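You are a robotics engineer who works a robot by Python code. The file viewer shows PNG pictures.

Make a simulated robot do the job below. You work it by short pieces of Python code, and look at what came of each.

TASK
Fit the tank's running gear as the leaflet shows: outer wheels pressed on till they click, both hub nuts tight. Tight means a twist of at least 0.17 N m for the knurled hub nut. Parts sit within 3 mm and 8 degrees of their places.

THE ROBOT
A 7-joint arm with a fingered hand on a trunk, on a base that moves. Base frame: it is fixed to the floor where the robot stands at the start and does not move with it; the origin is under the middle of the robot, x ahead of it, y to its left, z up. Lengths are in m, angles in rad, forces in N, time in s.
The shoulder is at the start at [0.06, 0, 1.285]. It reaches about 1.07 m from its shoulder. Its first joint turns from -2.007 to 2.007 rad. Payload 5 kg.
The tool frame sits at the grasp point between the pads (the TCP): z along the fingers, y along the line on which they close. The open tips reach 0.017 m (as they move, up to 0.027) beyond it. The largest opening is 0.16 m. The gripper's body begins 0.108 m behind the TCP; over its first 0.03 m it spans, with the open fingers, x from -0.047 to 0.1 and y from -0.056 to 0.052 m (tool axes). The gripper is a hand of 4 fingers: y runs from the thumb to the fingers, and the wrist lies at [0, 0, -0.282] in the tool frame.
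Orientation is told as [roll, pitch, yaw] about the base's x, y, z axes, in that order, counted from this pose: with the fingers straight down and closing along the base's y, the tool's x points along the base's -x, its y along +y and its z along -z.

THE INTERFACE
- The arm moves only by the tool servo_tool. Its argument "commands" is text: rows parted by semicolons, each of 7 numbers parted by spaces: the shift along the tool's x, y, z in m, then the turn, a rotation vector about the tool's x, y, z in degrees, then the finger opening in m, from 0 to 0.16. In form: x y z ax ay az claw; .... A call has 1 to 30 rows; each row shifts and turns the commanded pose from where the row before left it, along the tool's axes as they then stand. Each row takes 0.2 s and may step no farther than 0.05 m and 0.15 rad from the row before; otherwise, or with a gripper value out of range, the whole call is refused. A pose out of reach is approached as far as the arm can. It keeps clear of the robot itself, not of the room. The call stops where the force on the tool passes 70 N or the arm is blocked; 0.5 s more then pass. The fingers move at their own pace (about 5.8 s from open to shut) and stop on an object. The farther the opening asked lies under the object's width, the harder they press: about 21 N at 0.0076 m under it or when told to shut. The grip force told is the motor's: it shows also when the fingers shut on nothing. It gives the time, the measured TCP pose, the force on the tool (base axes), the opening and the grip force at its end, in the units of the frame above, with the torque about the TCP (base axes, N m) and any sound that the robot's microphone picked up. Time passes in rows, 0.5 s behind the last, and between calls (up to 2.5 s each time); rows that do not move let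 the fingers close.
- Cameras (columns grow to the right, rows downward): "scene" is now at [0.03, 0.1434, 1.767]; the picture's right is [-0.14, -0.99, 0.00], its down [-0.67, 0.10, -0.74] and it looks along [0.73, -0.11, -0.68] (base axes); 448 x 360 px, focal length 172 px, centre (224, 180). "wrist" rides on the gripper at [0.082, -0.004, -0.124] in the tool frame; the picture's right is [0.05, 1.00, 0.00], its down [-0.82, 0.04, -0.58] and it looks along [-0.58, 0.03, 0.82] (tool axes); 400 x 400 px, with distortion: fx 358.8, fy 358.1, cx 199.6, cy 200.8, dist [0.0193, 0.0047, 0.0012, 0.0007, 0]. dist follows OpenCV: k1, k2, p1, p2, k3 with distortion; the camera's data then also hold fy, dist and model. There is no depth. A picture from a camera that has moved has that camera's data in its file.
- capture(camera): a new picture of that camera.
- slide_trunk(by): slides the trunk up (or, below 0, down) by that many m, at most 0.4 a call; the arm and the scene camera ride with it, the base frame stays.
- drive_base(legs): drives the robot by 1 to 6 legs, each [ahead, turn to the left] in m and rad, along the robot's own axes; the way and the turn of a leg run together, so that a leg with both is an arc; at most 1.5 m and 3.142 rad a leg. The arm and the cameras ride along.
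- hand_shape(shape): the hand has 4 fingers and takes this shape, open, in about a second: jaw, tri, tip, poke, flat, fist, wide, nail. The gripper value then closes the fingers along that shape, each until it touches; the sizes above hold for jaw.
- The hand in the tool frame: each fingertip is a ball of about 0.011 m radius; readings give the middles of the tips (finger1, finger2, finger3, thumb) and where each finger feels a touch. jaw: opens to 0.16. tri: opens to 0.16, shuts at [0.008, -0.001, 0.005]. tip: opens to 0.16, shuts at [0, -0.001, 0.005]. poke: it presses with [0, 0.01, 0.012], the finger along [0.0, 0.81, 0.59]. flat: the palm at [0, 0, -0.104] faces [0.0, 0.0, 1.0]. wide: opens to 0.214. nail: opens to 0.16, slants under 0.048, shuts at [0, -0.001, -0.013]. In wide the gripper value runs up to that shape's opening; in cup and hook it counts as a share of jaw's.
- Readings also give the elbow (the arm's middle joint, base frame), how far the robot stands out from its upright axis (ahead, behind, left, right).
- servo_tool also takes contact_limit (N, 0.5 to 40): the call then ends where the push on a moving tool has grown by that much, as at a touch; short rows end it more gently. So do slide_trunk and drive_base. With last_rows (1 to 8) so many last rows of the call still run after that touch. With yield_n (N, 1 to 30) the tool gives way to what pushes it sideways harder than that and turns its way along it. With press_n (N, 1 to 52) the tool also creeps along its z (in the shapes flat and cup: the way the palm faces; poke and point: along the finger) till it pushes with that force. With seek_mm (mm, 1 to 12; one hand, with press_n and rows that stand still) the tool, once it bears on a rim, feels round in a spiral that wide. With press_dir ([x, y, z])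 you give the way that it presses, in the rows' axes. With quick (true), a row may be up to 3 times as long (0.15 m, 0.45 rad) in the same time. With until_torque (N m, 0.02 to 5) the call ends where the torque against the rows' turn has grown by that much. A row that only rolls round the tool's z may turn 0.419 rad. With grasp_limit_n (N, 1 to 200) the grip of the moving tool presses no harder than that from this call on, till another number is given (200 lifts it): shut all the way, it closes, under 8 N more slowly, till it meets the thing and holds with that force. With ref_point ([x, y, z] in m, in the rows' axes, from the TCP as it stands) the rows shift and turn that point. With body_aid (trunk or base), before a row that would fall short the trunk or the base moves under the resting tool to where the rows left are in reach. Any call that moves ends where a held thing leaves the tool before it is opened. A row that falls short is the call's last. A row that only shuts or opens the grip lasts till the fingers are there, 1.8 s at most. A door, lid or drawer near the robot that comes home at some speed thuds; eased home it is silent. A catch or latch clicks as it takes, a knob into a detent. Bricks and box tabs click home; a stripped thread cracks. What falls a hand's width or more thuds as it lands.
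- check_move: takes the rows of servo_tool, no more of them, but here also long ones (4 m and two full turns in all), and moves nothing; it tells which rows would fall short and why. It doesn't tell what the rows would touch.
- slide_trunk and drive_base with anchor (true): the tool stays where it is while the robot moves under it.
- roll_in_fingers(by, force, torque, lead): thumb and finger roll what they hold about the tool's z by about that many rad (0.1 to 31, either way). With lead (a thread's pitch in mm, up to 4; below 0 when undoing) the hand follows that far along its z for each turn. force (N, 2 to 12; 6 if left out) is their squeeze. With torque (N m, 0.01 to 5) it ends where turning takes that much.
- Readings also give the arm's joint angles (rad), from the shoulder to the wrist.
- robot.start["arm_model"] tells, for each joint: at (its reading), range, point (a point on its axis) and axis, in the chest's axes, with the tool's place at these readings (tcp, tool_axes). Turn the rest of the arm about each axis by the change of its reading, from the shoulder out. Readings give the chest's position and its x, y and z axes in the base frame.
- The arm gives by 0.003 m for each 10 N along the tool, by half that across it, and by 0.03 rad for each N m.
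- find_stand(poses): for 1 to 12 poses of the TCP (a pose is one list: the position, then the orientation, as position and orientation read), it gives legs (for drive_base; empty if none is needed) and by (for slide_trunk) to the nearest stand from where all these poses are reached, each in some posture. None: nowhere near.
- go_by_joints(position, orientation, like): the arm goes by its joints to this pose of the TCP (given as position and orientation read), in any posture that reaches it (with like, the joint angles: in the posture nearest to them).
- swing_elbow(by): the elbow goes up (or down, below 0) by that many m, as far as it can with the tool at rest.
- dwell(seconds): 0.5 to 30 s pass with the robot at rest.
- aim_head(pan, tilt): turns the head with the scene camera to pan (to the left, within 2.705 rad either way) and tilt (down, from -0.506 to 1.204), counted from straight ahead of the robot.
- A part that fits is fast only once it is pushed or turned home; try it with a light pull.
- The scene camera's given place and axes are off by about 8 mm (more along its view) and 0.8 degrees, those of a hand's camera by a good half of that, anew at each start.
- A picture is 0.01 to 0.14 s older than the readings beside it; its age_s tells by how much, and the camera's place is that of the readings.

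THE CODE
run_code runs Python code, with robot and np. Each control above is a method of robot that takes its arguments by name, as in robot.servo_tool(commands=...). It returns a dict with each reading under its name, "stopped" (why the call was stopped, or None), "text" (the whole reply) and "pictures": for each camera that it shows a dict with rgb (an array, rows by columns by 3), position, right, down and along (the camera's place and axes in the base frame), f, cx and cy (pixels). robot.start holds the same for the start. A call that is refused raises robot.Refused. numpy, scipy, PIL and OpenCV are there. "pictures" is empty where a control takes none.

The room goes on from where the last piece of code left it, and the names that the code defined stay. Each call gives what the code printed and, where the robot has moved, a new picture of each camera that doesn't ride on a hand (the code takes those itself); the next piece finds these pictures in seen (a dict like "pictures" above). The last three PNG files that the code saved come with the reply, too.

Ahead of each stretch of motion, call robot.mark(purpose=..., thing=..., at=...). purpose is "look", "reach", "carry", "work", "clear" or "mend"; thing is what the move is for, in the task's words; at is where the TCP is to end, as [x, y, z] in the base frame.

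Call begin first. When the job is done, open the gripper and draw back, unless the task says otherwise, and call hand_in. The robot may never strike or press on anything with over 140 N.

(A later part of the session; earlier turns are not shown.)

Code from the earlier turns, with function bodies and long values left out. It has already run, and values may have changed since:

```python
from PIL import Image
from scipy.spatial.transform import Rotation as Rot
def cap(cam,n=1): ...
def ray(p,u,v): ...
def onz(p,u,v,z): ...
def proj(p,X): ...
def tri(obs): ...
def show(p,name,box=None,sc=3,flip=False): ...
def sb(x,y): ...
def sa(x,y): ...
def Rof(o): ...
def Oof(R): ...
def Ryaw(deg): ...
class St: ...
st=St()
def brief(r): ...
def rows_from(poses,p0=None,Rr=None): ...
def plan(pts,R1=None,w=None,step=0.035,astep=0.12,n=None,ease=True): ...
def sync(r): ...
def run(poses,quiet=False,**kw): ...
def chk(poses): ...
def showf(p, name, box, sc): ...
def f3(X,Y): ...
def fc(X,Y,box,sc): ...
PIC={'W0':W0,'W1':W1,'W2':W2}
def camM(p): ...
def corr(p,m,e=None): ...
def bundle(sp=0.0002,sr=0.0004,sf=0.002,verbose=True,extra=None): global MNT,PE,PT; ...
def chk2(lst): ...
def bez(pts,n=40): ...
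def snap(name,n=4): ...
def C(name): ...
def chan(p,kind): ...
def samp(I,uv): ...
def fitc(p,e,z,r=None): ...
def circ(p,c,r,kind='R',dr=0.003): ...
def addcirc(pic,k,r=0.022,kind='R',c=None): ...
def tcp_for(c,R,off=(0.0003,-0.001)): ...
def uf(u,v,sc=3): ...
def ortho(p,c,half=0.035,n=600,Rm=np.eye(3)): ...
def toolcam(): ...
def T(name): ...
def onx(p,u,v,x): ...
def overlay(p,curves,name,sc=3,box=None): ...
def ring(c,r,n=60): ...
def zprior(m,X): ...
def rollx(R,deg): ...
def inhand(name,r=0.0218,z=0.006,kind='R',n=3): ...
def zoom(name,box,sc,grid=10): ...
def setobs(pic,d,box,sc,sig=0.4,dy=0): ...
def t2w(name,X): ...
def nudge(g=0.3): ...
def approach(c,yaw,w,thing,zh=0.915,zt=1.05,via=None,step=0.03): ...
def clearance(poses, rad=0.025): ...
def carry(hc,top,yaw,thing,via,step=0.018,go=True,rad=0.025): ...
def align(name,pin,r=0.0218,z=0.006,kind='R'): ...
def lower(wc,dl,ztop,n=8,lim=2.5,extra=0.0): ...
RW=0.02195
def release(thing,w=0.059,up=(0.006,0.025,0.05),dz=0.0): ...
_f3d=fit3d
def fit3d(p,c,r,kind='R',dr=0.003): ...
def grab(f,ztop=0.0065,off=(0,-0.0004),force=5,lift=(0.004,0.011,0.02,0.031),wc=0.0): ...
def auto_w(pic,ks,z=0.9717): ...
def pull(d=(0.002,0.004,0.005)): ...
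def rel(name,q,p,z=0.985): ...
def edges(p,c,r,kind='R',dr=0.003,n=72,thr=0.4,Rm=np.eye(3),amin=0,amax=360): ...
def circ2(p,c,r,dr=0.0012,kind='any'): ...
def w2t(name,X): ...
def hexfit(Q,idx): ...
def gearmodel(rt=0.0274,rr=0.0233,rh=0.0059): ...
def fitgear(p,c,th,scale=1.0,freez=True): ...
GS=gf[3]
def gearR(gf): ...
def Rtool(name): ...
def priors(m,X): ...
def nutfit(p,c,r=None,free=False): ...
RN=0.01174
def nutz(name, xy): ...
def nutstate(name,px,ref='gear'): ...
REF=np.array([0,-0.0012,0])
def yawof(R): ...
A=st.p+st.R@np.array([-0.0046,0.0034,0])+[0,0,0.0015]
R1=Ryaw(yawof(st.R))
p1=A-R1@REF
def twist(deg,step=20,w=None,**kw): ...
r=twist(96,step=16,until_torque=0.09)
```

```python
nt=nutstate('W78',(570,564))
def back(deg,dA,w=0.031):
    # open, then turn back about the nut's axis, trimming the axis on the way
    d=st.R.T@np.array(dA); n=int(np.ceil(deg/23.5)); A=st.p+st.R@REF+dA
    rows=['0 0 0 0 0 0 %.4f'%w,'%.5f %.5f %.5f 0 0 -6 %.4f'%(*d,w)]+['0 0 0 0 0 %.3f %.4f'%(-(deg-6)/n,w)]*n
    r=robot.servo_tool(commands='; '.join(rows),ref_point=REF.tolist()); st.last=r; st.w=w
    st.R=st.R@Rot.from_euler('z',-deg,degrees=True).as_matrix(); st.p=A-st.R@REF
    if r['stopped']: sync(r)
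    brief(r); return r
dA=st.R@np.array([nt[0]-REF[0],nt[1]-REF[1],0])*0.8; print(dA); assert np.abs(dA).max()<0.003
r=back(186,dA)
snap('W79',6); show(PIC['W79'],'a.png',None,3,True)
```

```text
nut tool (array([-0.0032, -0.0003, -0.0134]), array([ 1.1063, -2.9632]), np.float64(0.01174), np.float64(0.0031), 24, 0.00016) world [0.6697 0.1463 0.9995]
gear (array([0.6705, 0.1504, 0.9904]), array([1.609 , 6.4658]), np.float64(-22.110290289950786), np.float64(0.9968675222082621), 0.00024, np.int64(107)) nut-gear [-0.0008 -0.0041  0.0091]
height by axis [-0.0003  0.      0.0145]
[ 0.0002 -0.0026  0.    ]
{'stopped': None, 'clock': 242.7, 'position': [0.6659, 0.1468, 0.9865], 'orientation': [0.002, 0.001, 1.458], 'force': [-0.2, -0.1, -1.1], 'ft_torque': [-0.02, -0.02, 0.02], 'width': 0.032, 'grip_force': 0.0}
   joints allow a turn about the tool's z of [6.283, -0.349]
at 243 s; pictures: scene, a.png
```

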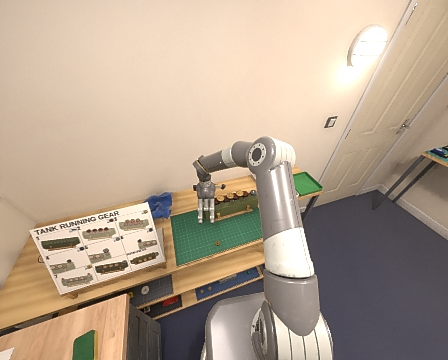

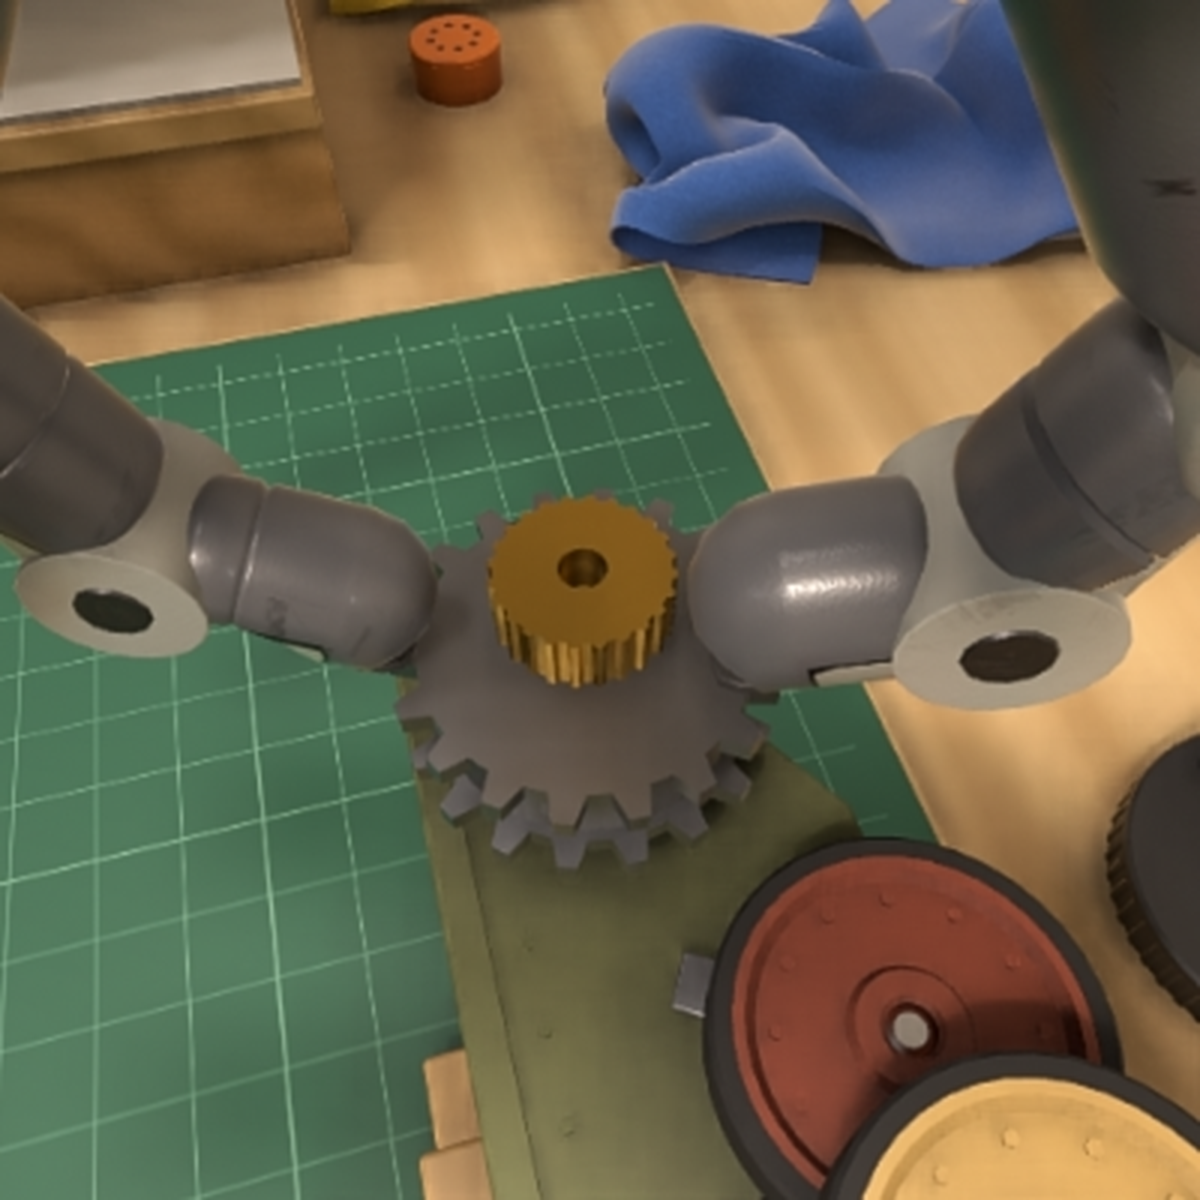

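```python
def nuth(name,px,ref='w1',axis='hexT'):
    wf=fit3d(C(name),PT[ref],RW); off=wf[0]-PT[ref]
    ax=PT[axis]+off; c=circ2(T(name),onz(T(name),*f3(*px),-0.015),0.0031,0.0012)[0]; nw=t2w(name,c)
    o=C(name)['position']; d=nw-o; t=((ax-o)[:2]@d[:2])/(d[:2]@d[:2]); top=o+t*d
    print(name,'nut top',top-off,'in tool',w2t(name,top)); return w2t(name,top)
nuth('W75',(577,569));nuth('W76',(574,565));nt=nuth('W79',(582,567)); nuth('W78',(570,564),'u1')
nutstate('W79',(582,567));
```

```text
W75 nut top [0.6688 0.1476 1.0029] in tool [-0.002  -0.0012 -0.0138]
W76 nut top [0.6684 0.1476 1.002 ] in tool [-0.0014 -0.0011 -0.0155]
W79 nut top [0.6676 0.1476 1.0007] in tool [-0.0013 -0.0021 -0.0151]
W78 nut top [0.6717 0.1472 0.999 ] in tool [-0.0026 -0.0003 -0.0141]
nut tool (array([-0.0008, -0.002 , -0.0157]), array([ 0.8977, -1.3852]), np.float64(0.01174), np.float64(0.00311), 24, 0.0001) world [0.6685 0.148  1.0003]
gear (array([0.6687, 0.1471, 0.9857]), array([ 0.793, -0.253]), np.float64(-19.498748809988534), np.float64(0.9968675299435619), 0.00012, np.int64(109)) nut-gear [-0.0003  0.0008  0.0146]
height by axis [-0.0003  0.      0.0157]
at 243 s; pictures: none, as the robot has not moved
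```

```python
def grip(d=(0,0,0),force=6):
    return run([(st.p+st.R@np.array(d),st.R,st.w),(st.p+st.R@np.array(d),st.R,0.0)],grasp_limit_n=force)
r=grip((-0.0005,-0.0009,0))
r=twist(186,step=16,until_torque=0.09)
snap('W80',6); show(PIC['W80'],'a.png',None,2,True)
```

```text
{'stopped': None, 'clock': 244.2, 'position': [0.6672, 0.1478, 0.986], 'orientation': [0.002, 0.001, 1.456], 'force': [0.8, -0.1, 0.3], 'ft_torque': [0.0, 0.04, 0.03], 'width': 0.0194, 'grip_force': 6.1}
   touch [None, [-0.0013, 0.0113, -0.0122], None, [-0.0009, -0.0133, -0.0141]]
   joints allow a turn about the tool's z of [6.283, -0.349]
{'stopped': None, 'clock': 247.0, 'position': [0.6712, 0.148, 0.9848], 'orientation': [-0.007, 0.0, -1.797], 'force': [0.1, 1.4, -0.7], 'ft_torque': [-0.03, 0.03, 0.04], 'width': 0.0193, 'grip_force': 6.3}
   touch [None, [0.0004, 0.0108, -0.0121], None, [0.0008, -0.0135, -0.0147]]
   joints allow a turn about the tool's z of [4.014, -3.665]
at 247 s; pictures: scene, a.png
```

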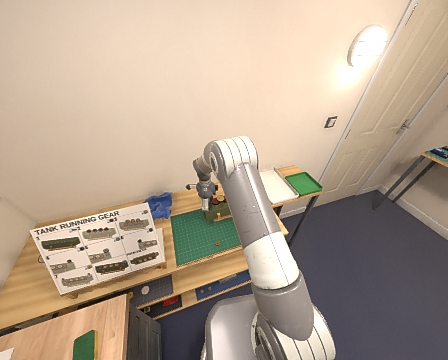

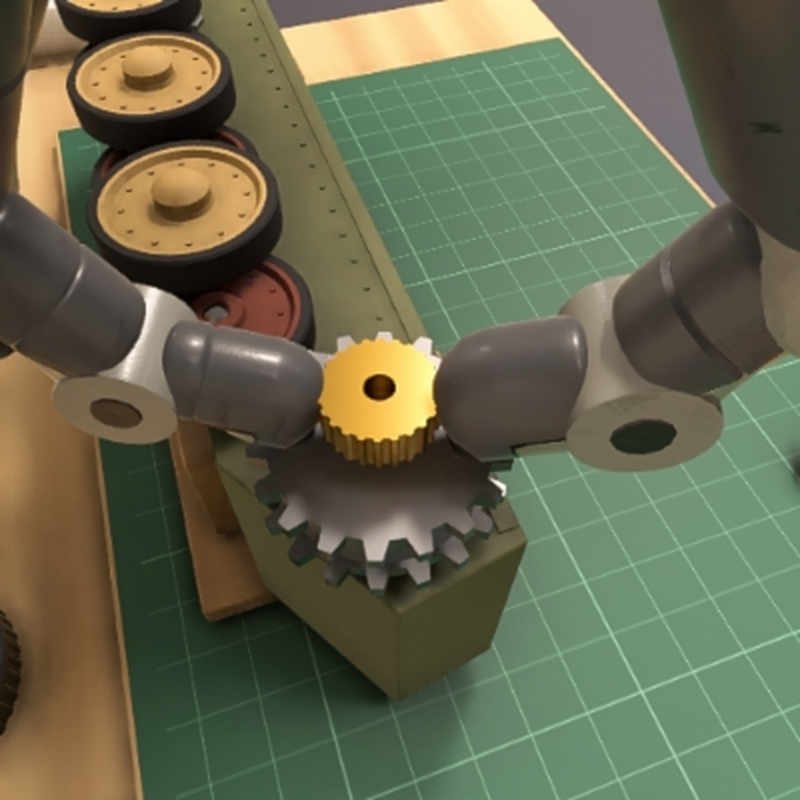

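```python
r=back(186,np.array([0,0,-0.0003]))
snap('W81',6); nt=nuth('W81',(577,573))
r=grip()
r=twist(186,step=16,until_torque=0.09)
snap('W82',6); show(PIC['W82'],'a.png',None,2,True); Image.fromarray(np.hstack([zoom('W79',(140,150,250,300),6),zoom('W81',(140,150,250,300),6)])).save('b.png')
```

```text
{'stopped': None, 'clock': 250.3, 'position': [0.6667, 0.1494, 0.9851], 'orientation': [0.002, 0.002, 1.457], 'force': [0.0, -0.1, -0.1], 'ft_torque': [-0.04, -0.02, 0.01], 'width': 0.0305, 'grip_force': 0.1}
   joints allow a turn about the tool's z of [6.283, -0.349]
W81 nut top [0.6685 0.1476 1.0012] in tool [-0.0001 -0.0015 -0.0154]
{'stopped': None, 'clock': 251.9, 'position': [0.6683, 0.1471, 0.984], 'orientation': [0.002, 0.002, 1.455], 'force': [1.0, 0.1, 0.5], 'ft_torque': [0.01, -0.04, -0.02], 'width': 0.02, 'grip_force': 6.0}
   mean force [0.02, 0.11, 0.29]
   touch [None, [-0.001, 0.0091, -0.0118], None, [-0.0004, -0.013, -0.0142]]
   joints allow a turn about the tool's z of [6.283, -0.349]
{'stopped': None, 'clock': 254.8, 'position': [0.6705, 0.1483, 0.9848], 'orientation': [0.0, -0.005, -1.796], 'force': [0.3, 2.9, 0.2], 'ft_torque': [-0.08, 0.01, 0.01], 'width': 0.0186, 'grip_force': 5.8}
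   touch [None, [-0.0013, 0.0111, -0.0116], None, [0.0002, -0.0125, -0.0133]]
   joints allow a turn about the tool's z of [4.014, -3.665]
at 255 s; pictures: scene, a.png, b.png
```

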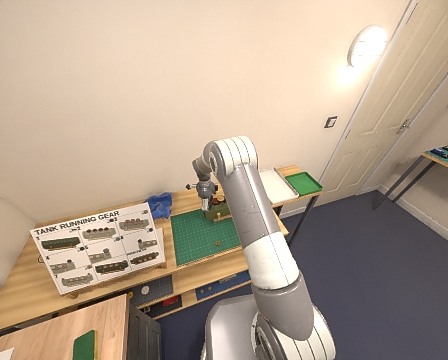

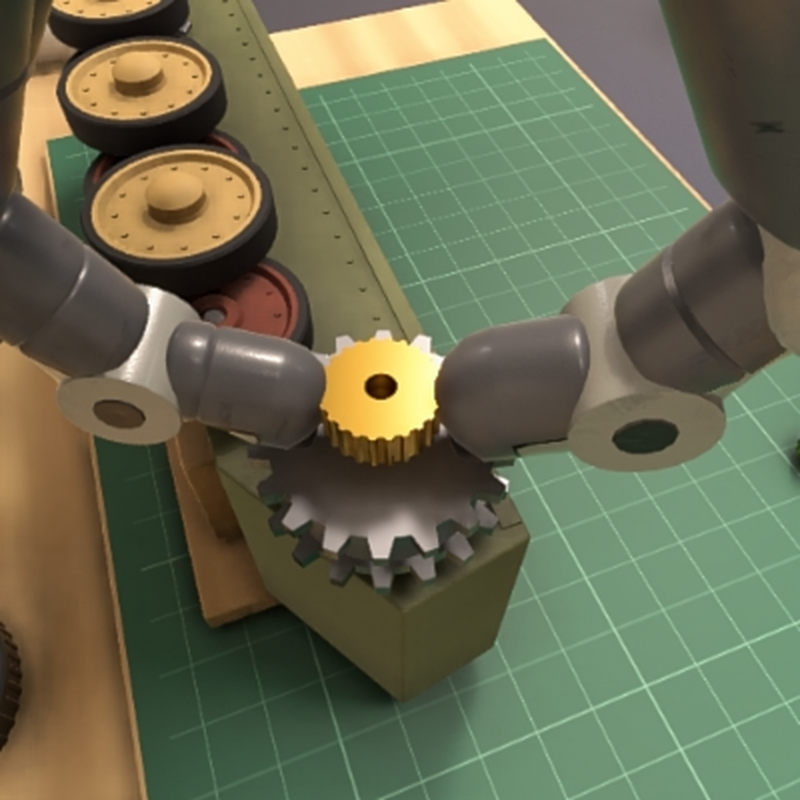

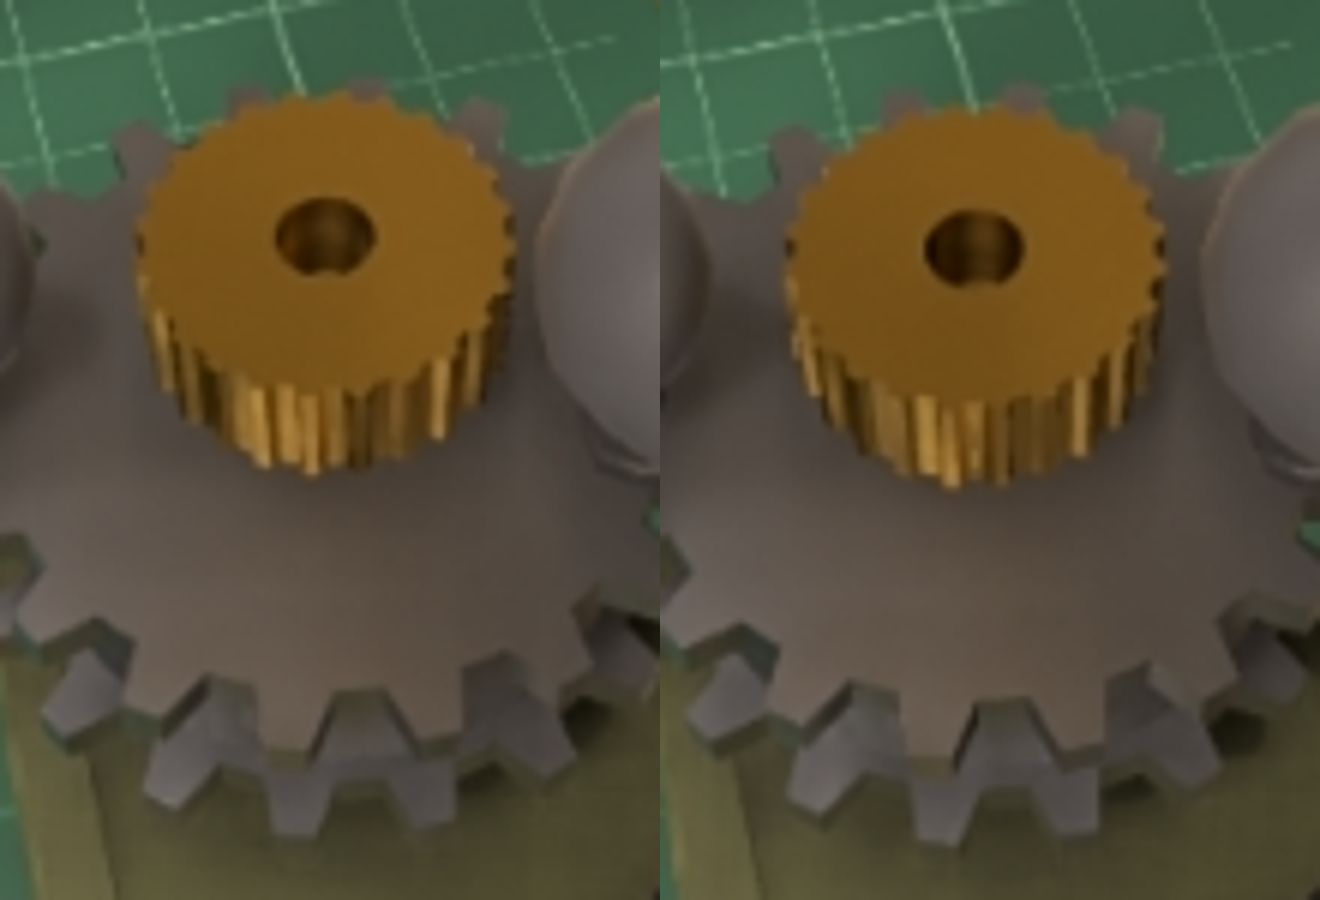

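```python
r=back(186,np.array([0,0.0003,0]))
snap('W83',6); nt=nuth('W83',(577,575))
r=grip()
r=twist(186,step=16,until_torque=0.09)
snap('W84',6); show(PIC['W84'],'a.png',None,2,True); Image.fromarray(np.hstack([zoom('W81',(140,150,250,300),6),zoom('W83',(140,150,250,300),6)])).save('b.png')
```

```text
{'stopped': None, 'clock': 258.1, 'position': [0.6674, 0.1482, 0.9845], 'orientation': [-0.003, 0.003, 1.455], 'force': [0.0, 0.3, -0.1], 'ft_torque': [-0.03, 0.0, -0.02], 'width': 0.0311, 'grip_force': 0.2}
   joints allow a turn about the tool's z of [6.283, -0.349]
W83 nut top [0.6686 0.1476 1.0008] in tool [ 0.0002 -0.0011 -0.015 ]
{'stopped': None, 'clock': 259.7, 'position': [0.6673, 0.1479, 0.9851], 'orientation': [-0.003, 0.003, 1.454], 'force': [-0.7, -0.6, 0.0], 'ft_torque': [0.03, -0.02, 0.02], 'width': 0.0184, 'grip_force': 6.0}
   mean force [-0.36, 0.1, 0.07]
   touch [None, [-0.0009, 0.0093, -0.0117], None, [0.0007, -0.0141, -0.0146]]
   joints allow a turn about the tool's z of [6.283, -0.349]
{'stopped': None, 'clock': 262.5, 'position': [0.6714, 0.1484, 0.9844], 'orientation': [0.0, -0.002, -1.796], 'force': [1.9, 2.1, 0.5], 'ft_torque': [-0.01, 0.04, 0.04], 'width': 0.0181, 'grip_force': 6.1}
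   touch [None, [-0.0013, 0.0099, -0.0118], None, [0.0011, -0.013, -0.0134]]
   joints allow a turn about the tool's z of [4.014, -3.665]
at 263 s; pictures: scene, a.png, b.png
```

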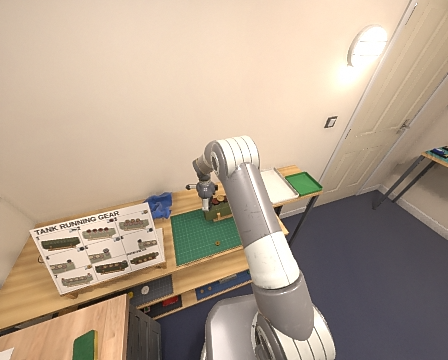

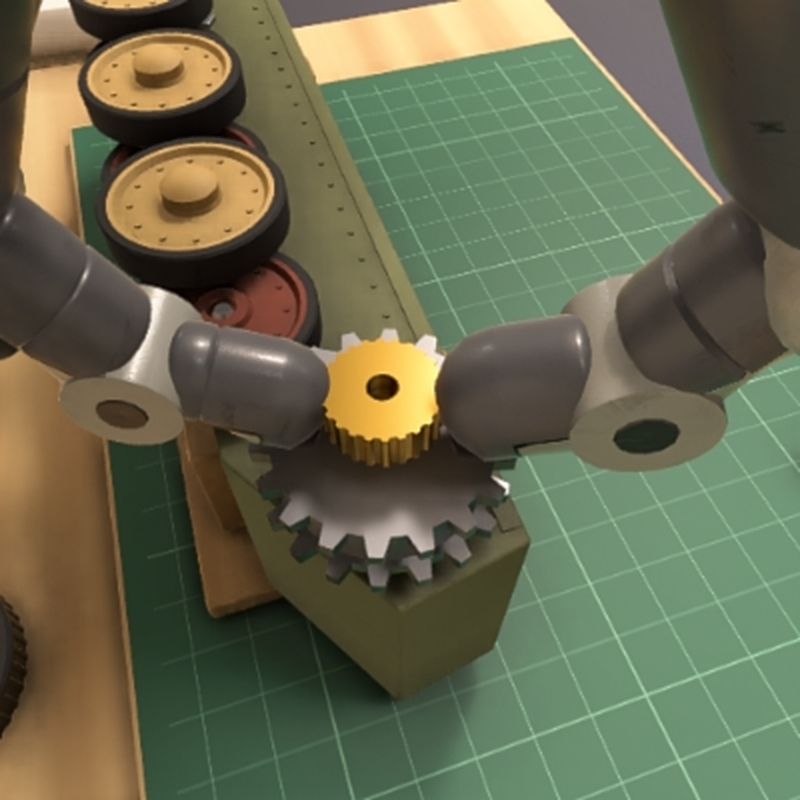

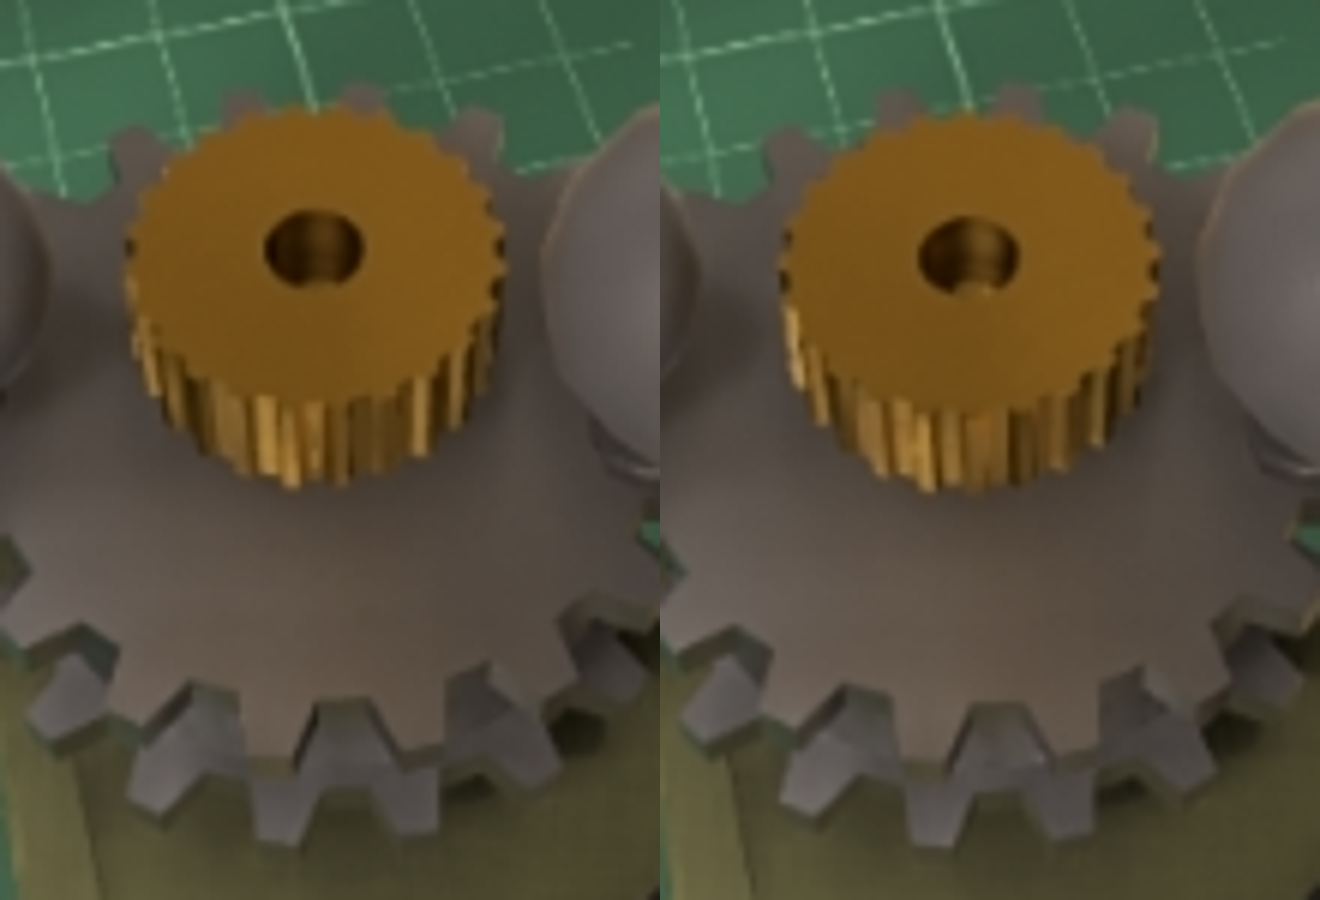

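```python
def nuthz(name,px,ref='w1',axis='hexT'):
    t=nuth(name,px,ref,axis); wf=fit3d(C(name),PT[ref],RW); return t,(t2w(name,t)-(wf[0]-PT[ref]))[2]
zprev=1.0008
for i in range(2):
    r=back(186,np.array([0,0,0]))
    snap('W85',6); nt,z=nuthz('W85',(577,579))
    if z>zprev-0.00015: print('no progress'); break
    zprev=z
    r=grip()
    r=twist(186,step=16,until_torque=0.09)
    if r['stopped']: break
snap('W86',6); show(PIC['W86'],'a.png',None,2,True); Image.fromarray(np.hstack([zoom('W83',(140,150,250,300),6),zoom('W85',(140,150,250,300),6)])).save('b.png')
```

```text
{'stopped': None, 'clock': 265.8, 'position': [0.6679, 0.1487, 0.9843], 'orientation': [0.002, 0.001, 1.46], 'force': [-0.6, 0.2, 0.4], 'ft_torque': [-0.01, -0.01, -0.03], 'width': 0.0317, 'grip_force': 0.1}
   joints allow a turn about the tool's z of [6.283, -0.349]
W85 nut top [0.6682 0.1476 0.9997] in tool [ 0.0004 -0.0011 -0.0138]
{'stopped': None, 'clock': 267.3, 'position': [0.6682, 0.1483, 0.984], 'orientation': [0.002, 0.003, 1.453], 'force': [-0.5, -0.5, -0.2], 'ft_torque': [0.01, 0.02, -0.01], 'width': 0.0197, 'grip_force': 6.0}
   mean force [-0.01, 0.22, 0.07]
   touch [None, [-0.0003, 0.0105, -0.0124], None, [0.0002, -0.0122, -0.0154]]
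   joints allow a turn about the tool's z of [6.283, -0.349]
{'stopped': None, 'clock': 270.1, 'position': [0.671, 0.1478, 0.9847], 'orientation': [-0.001, -0.001, -1.798], 'force': [0.9, 1.6, 0.9], 'ft_torque': [-0.07, -0.02, 0.02], 'width': 0.0182, 'grip_force': 6.0}
   touch [None, [-0.0005, 0.0096, -0.0117], None, [-0.0002, -0.0124, -0.0136]]
   joints allow a turn about the tool's z of [4.014, -3.665]
{'stopped': None, 'clock': 273.4, 'position': [0.6684, 0.1482, 0.9857], 'orientation': [0.001, 0.007, 1.459], 'force': [0.6, 1.1, -0.1], 'ft_torque': [-0.01, 0.0, -0.01], 'width': 0.0314, 'grip_force': 0.1}
   joints allow a turn about the tool's z of [6.283, -0.349]
W85 nut top [0.6684 0.1476 0.9995] in tool [ 0.0004 -0.0009 -0.0135]
{'stopped': None, 'clock': 274.8, 'position': [0.6686, 0.148, 0.9857], 'orientation': [0.002, 0.005, 1.453], 'force': [0.1, 0.7, 0.5], 'ft_torque': [-0.02, -0.02, 0.0], 'width': 0.019, 'grip_force': 6.0}
   mean force [-0.25, -0.04, 0.07]
   touch [None, [0.0012, 0.0097, -0.012], None, [-0.0011, -0.0135, -0.0127]]
   joints allow a turn about the tool's z of [6.283, -0.349]
{'stopped': None, 'clock': 277.6, 'position': [0.6707, 0.1484, 0.9855], 'orientation': [-0.003, 0.001, -1.799], 'force': [1.6, 1.6, -0.4], 'ft_torque': [-0.02, 0.03, -0.01], 'width': 0.0182, 'grip_force': 6.2}
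   touch [None, [-0.0002, 0.0096, -0.0121], None, [0.0001, -0.014, -0.0134]]
   joints allow a turn about the tool's z of [4.014, -3.665]
at 278 s; pictures: scene, a.png, b.png
```

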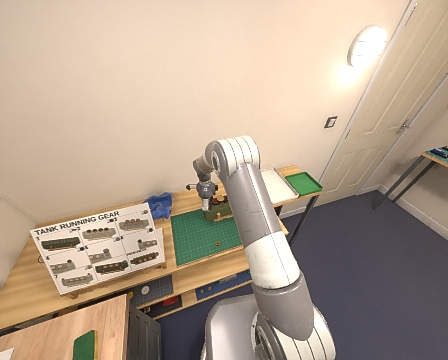

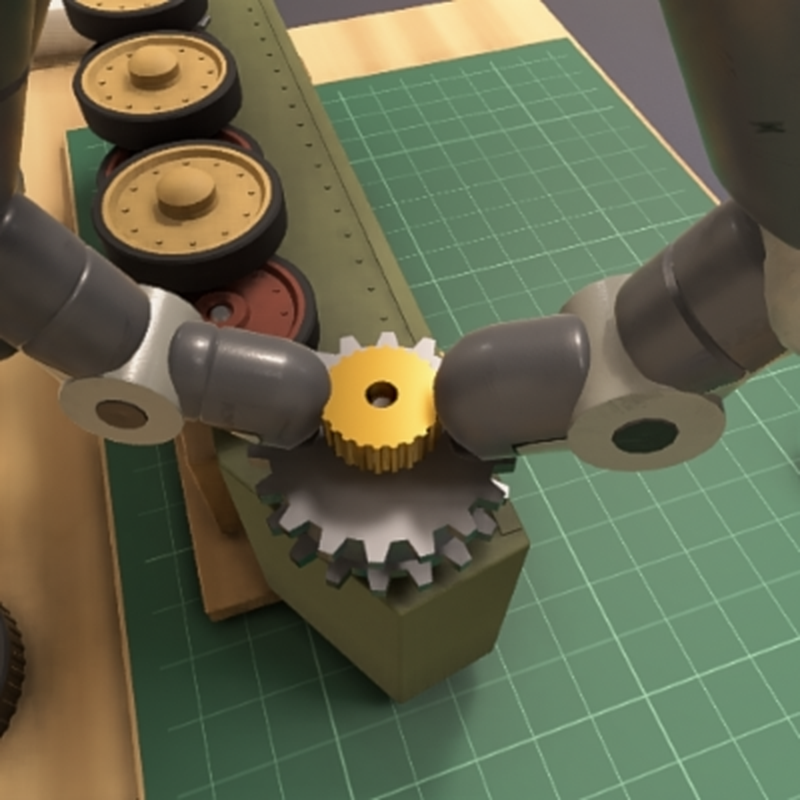

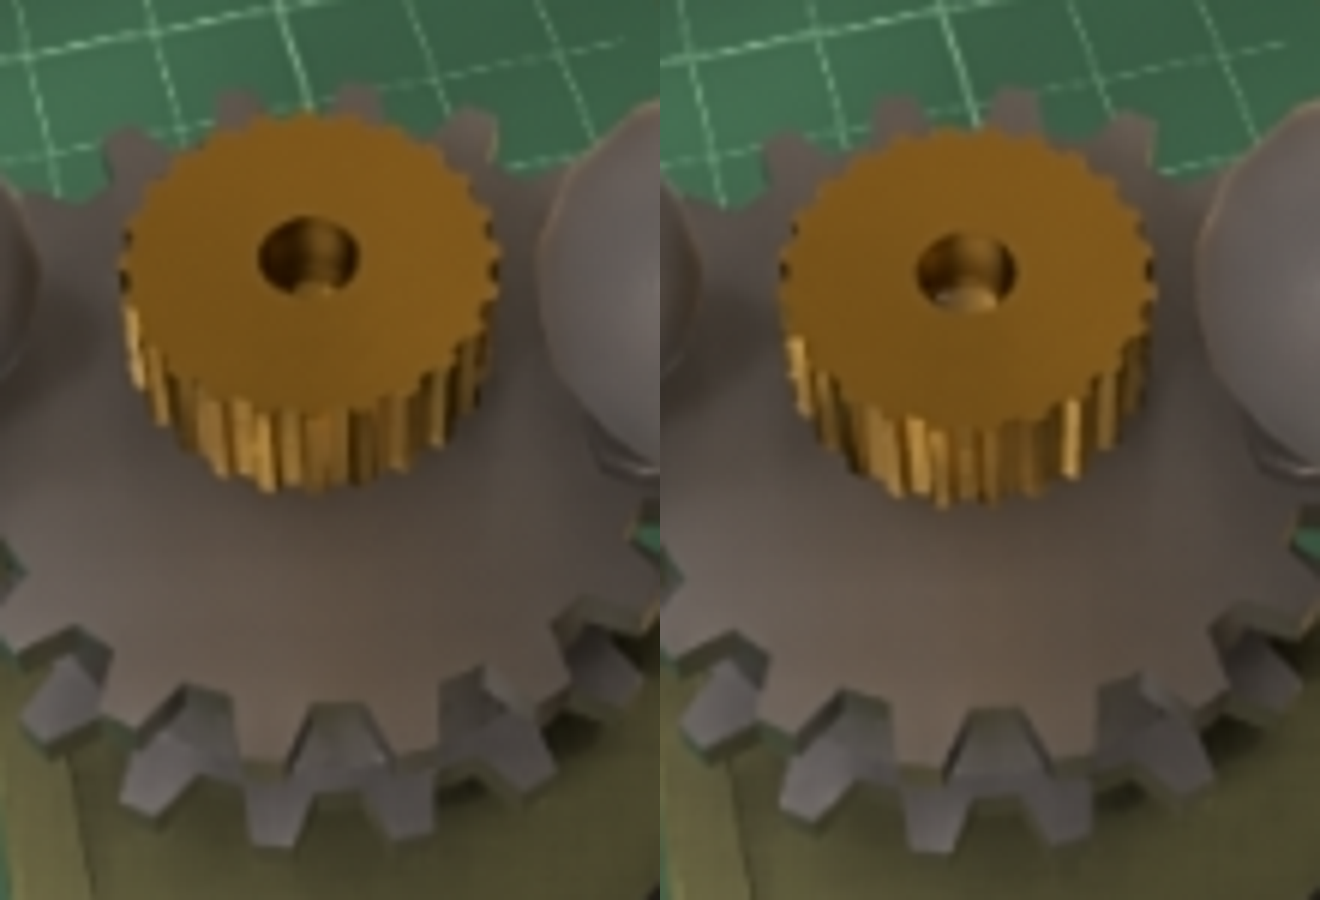

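```python
for i in range(2):
    r=back(186,np.array([0,0,-0.0004]))
    snap('W87',6); nt,z=nuthz('W87',(575,585))
    if z>zprev+0.0002 or r.get('touch'): print('check'); break
    zprev=z
    r=grip()
    r=twist(186,step=16,until_torque=0.09)
    if r['stopped']: break
snap('W88',6); show(PIC['W88'],'a.png',None,2,True); Image.fromarray(np.hstack([zoom('W85',(140,150,250,300),6),zoom('W87',(140,150,250,300),6)])).save('b.png')
```

```text
{'stopped': None, 'clock': 280.9, 'position': [0.667, 0.1471, 0.985], 'orientation': [0.002, -0.002, 1.458], 'force': [-0.2, 0.4, -0.2], 'ft_torque': [-0.03, -0.05, -0.01], 'width': 0.0314, 'grip_force': 0.0}
   joints allow a turn about the tool's z of [6.283, -0.349]
W87 nut top [0.6683 0.1476 0.9988] in tool [-0.0002 -0.0013 -0.0137]
{'stopped': None, 'clock': 282.3, 'position': [0.6674, 0.148, 0.9846], 'orientation': [0.002, -0.001, 1.453], 'force': [-0.4, -0.7, -0.6], 'ft_torque': [-0.01, 0.01, -0.05], 'width': 0.019, 'grip_force': 6.1}
   mean force [-0.05, -0.21, 0.03]
   touch [None, [0.001, 0.0098, -0.0122], None, [-0.0005, -0.0141, -0.0132]]
   joints allow a turn about the tool's z of [6.283, -0.349]
{'stopped': None, 'clock': 285.2, 'position': [0.6707, 0.1479, 0.9843], 'orientation': [-0.002, -0.006, -1.8], 'force': [2.5, 2.5, 0.8], 'ft_torque': [-0.06, 0.01, 0.02], 'width': 0.0178, 'grip_force': 6.3}
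   touch [None, [0.0003, 0.0098, -0.0104], None, [-0.001, -0.0139, -0.0132]]
   joints allow a turn about the tool's z of [4.014, -3.665]
{'stopped': None, 'clock': 288.5, 'position': [0.6677, 0.1472, 0.9847], 'orientation': [0.004, 0.005, 1.46], 'force': [-0.6, -0.1, 1.0], 'ft_torque': [-0.02, -0.01, -0.02], 'width': 0.0314, 'grip_force': 0.2}
   joints allow a turn about the tool's z of [6.283, -0.349]
W87 nut top [0.6684 0.1476 0.9984] in tool [-0.0003 -0.0013 -0.0134]
{'stopped': None, 'clock': 290.0, 'position': [0.6676, 0.147, 0.9846], 'orientation': [0.003, 0.005, 1.453], 'force': [-0.4, -0.1, 0.0], 'ft_torque': [0.01, 0.02, -0.06], 'width': 0.0192, 'grip_force': 6.7}
   mean force [-0.28, -0.11, -0.15]
   touch [None, [-0.0001, 0.0106, -0.0119], None, [-0.0026, -0.0129, -0.0126]]
   joints allow a turn about the tool's z of [6.283, -0.349]
{'stopped': None, 'clock': 292.8, 'position': [0.6708, 0.1474, 0.9837], 'orientation': [-0.001, -0.004, -1.792], 'force': [0.6, 2.5, 0.5], 'ft_torque': [-0.05, 0.02, 0.04], 'width': 0.0189, 'grip_force': 6.3}
   touch [None, [0.001, 0.0094, -0.0112], None, [-0.0013, -0.0121, -0.0134]]
   joints allow a turn about the tool's z of [4.014, -3.665]
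at 293 s; pictures: scene, a.png, b.png
```

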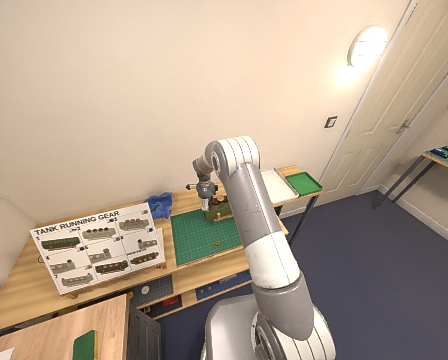

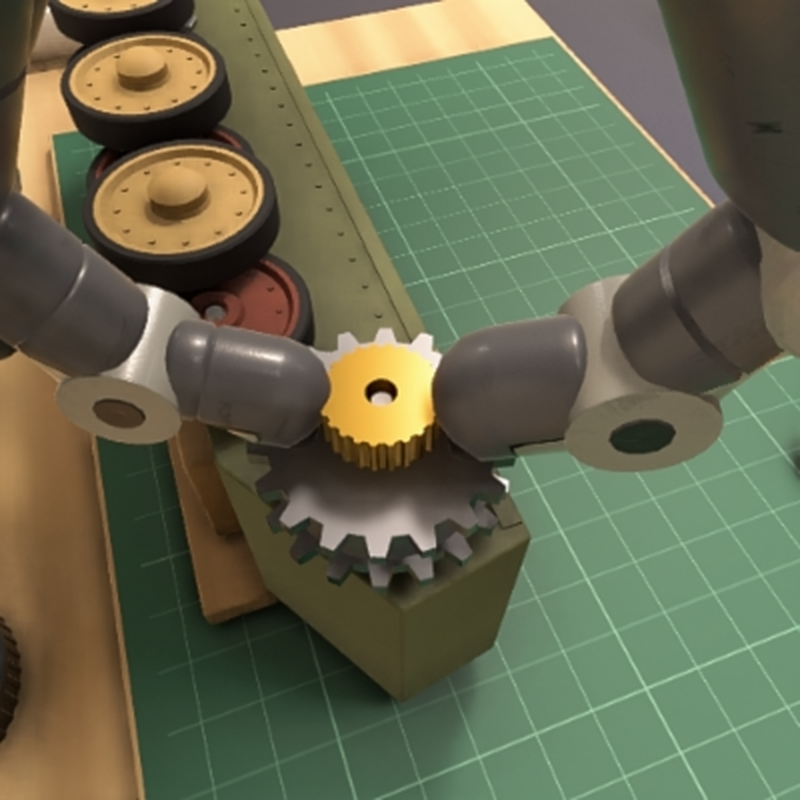

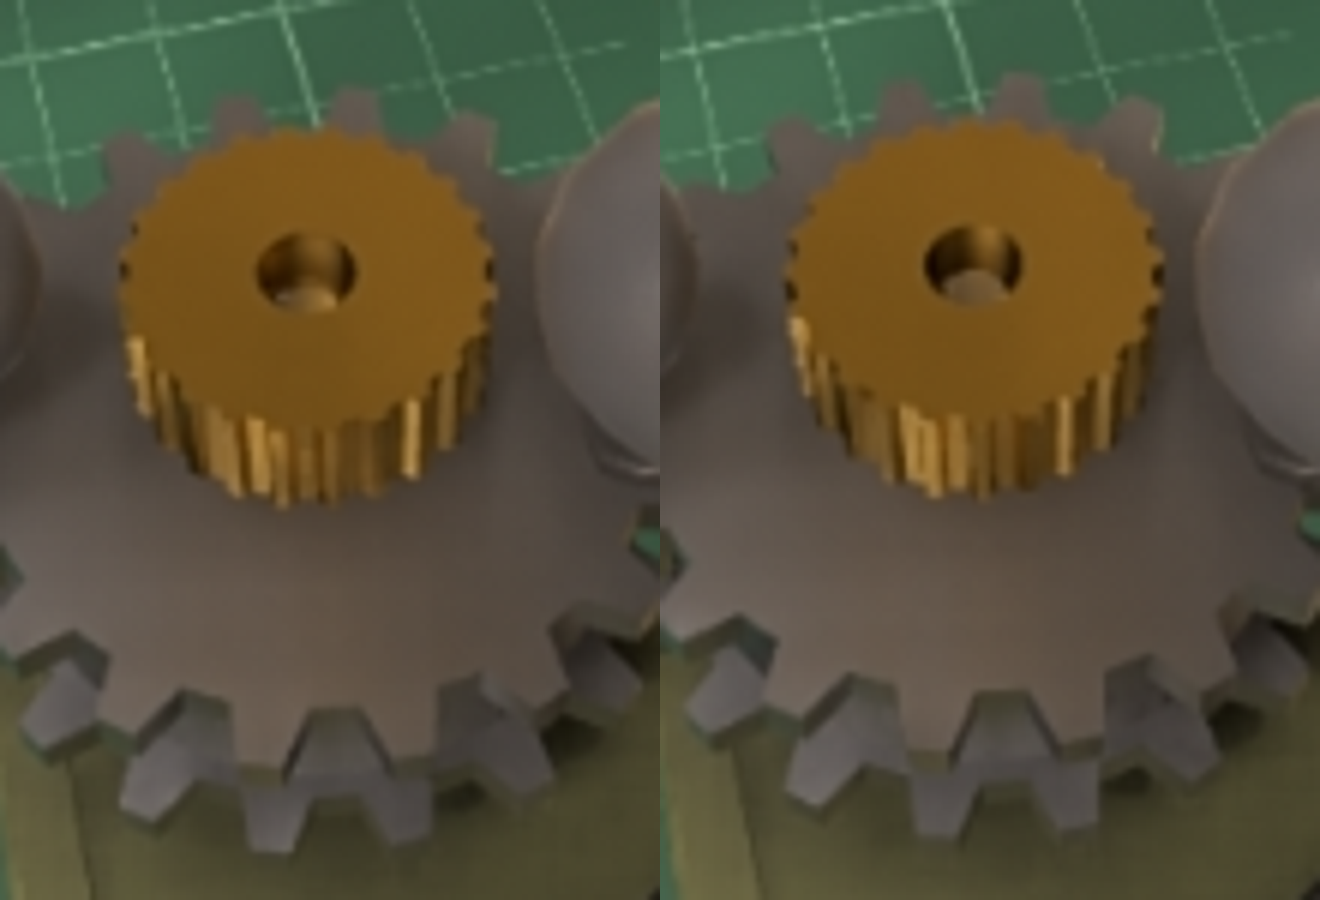

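```python
for i in range(2):
    r=back(186,np.array([0,0,-0.0004]))
    snap('W89',6); nt,z=nuthz('W89',(575,585))
    if z>zprev+0.0001 or r.get('touch'): print('check'); break
    zprev=z
    r=grip()
    r=twist(186,step=16,until_torque=0.09)
    if r['stopped']: break
snap('W90',6); show(PIC['W90'],'a.png',None,2,True); Image.fromarray(np.hstack([zoom('W87',(140,150,250,300),6),zoom('W89',(140,150,250,300),6)])).save('b.png')
```

```text
{'stopped': None, 'clock': 296.1, 'position': [0.6681, 0.148, 0.9831], 'orientation': [0.0, 0.001, 1.46], 'force': [0.8, 0.0, 0.3], 'ft_torque': [-0.02, 0.02, -0.02], 'width': 0.0309, 'grip_force': 0.2}
   joints allow a turn about the tool's z of [6.283, -0.349]
W89 nut top [0.6681 0.1476 0.9978] in tool [-0.0001 -0.0013 -0.0133]
{'stopped': None, 'clock': 297.6, 'position': [0.6676, 0.1471, 0.985], 'orientation': [-0.002, 0.003, 1.454], 'force': [0.2, 0.3, 0.7], 'ft_torque': [0.03, -0.01, -0.03], 'width': 0.0194, 'grip_force': 5.8}
   mean force [0.05, -0.12, 0.0]
   touch [None, [0.0011, 0.0112, -0.0123], None, [-0.0011, -0.0129, -0.0135]]
   joints allow a turn about the tool's z of [6.283, -0.349]
{'stopped': None, 'clock': 300.5, 'position': [0.6694, 0.1452, 0.984], 'orientation': [0.001, -0.004, -1.793], 'force': [-0.9, -2.3, 0.7], 'ft_torque': [0.0, -0.03, 0.08], 'width': 0.018, 'grip_force': 6.1}
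   touch [None, [0.0019, 0.011, -0.0124], None, [0.0009, -0.0122, -0.013]]
   joints allow a turn about the tool's z of [4.014, -3.665]
{'stopped': None, 'clock': 303.9, 'position': [0.6684, 0.1466, 0.9842], 'orientation': [-0.002, 0.001, 1.462], 'force': [0.4, -0.2, -0.5], 'ft_torque': [0.03, 0.0, 0.0], 'width': 0.0303, 'grip_force': 0.1}
   joints allow a turn about the tool's z of [6.283, -0.349]
W89 nut top [0.6686 0.1476 0.9981] in tool [ 0.0008 -0.0016 -0.0139]
check
at 304 s; pictures: scene, a.png, b.png
```

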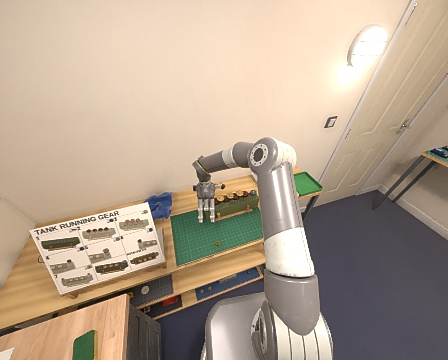

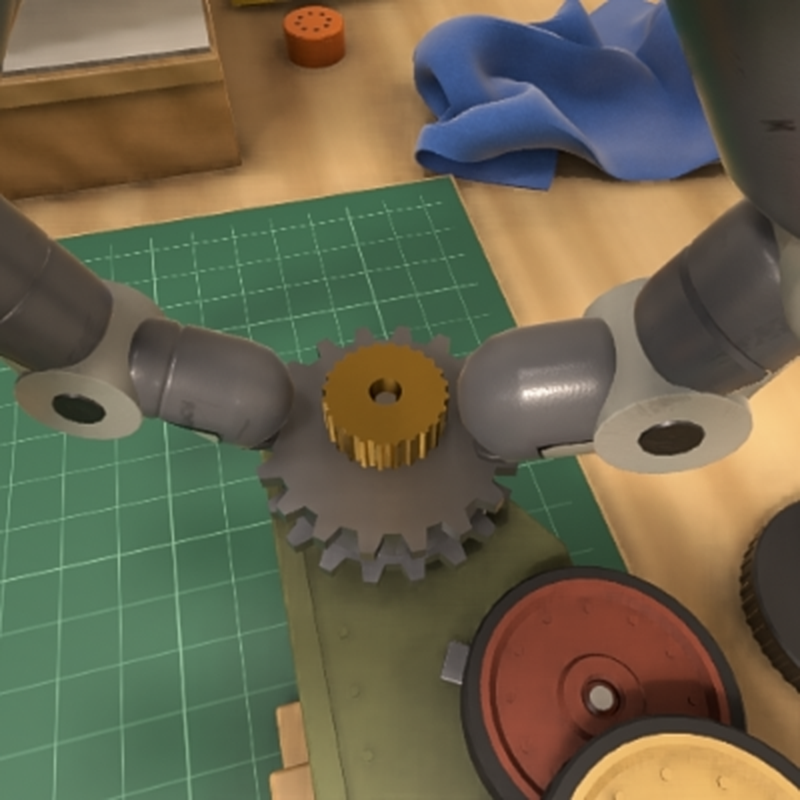

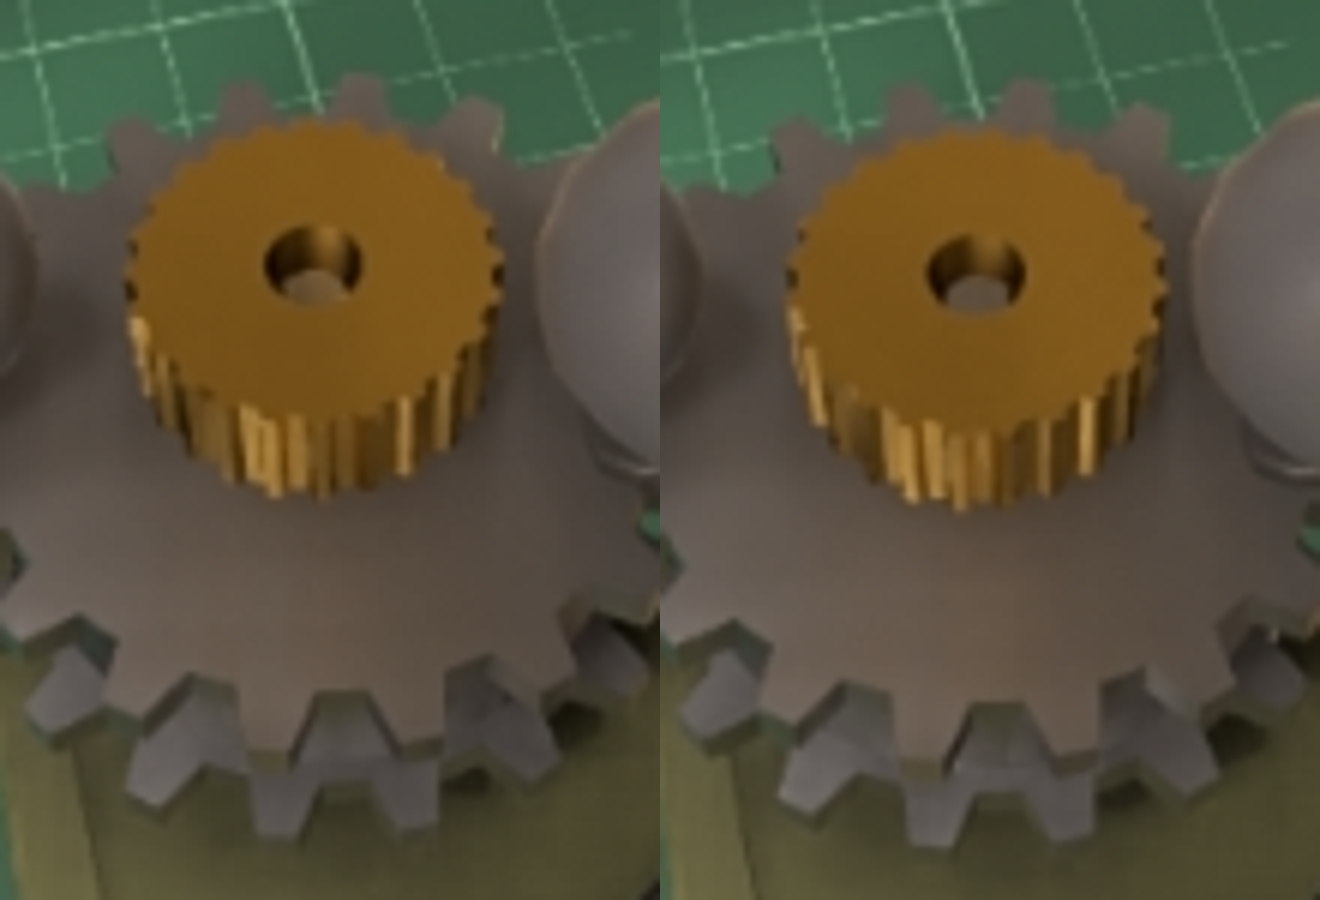

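```python
r=grip((0.0003,-0.0002,0.0005),force=200); print(r['fingertips'])
r=twist(45,step=3,until_torque=0.22); print(r['fingertips'])
snap('W91',6); show(PIC['W91'],'a.png',None,2,True)
```

```text
{'stopped': None, 'clock': 305.4, 'position': [0.6681, 0.1452, 0.9827], 'orientation': [-0.004, 0.003, 1.457], 'force': [0.8, -1.6, -0.1], 'ft_torque': [0.0, -0.02, 0.05], 'width': 0.0183, 'grip_force': 21.1}
   touch [None, [-0.002, 0.0104, -0.0134], None, [-0.0011, -0.0133, -0.0142]]
   joints allow a turn about the tool's z of [6.283, -0.349]
[[0.0297, 0.1134, -0.0065], [-0.0003, 0.0185, -0.0129], [-0.0295, 0.1127, -0.0049], [-0.0007, -0.023, -0.0145]]
{'stopped': None, 'clock': 309.5, 'position': [0.6654, 0.1469, 0.9831], 'orientation': [0.006, 0.001, 0.677], 'force': [-5.3, -2.8, 0.3], 'ft_torque': [0.01, -0.05, 0.21], 'width': 0.0171, 'grip_force': 20.7}
   touch [None, [-0.0015, 0.0102, -0.0123], None, [-0.0007, -0.0127, -0.0145]]
   joints allow a turn about the tool's z of [6.283, -1.222]
[[0.03, 0.0952, 0.0035], [-0.0011, 0.0187, -0.0117], [-0.0301, 0.095, 0.0051], [0.0004, -0.0221, -0.0153]]
at 310 s; pictures: scene, a.png
```

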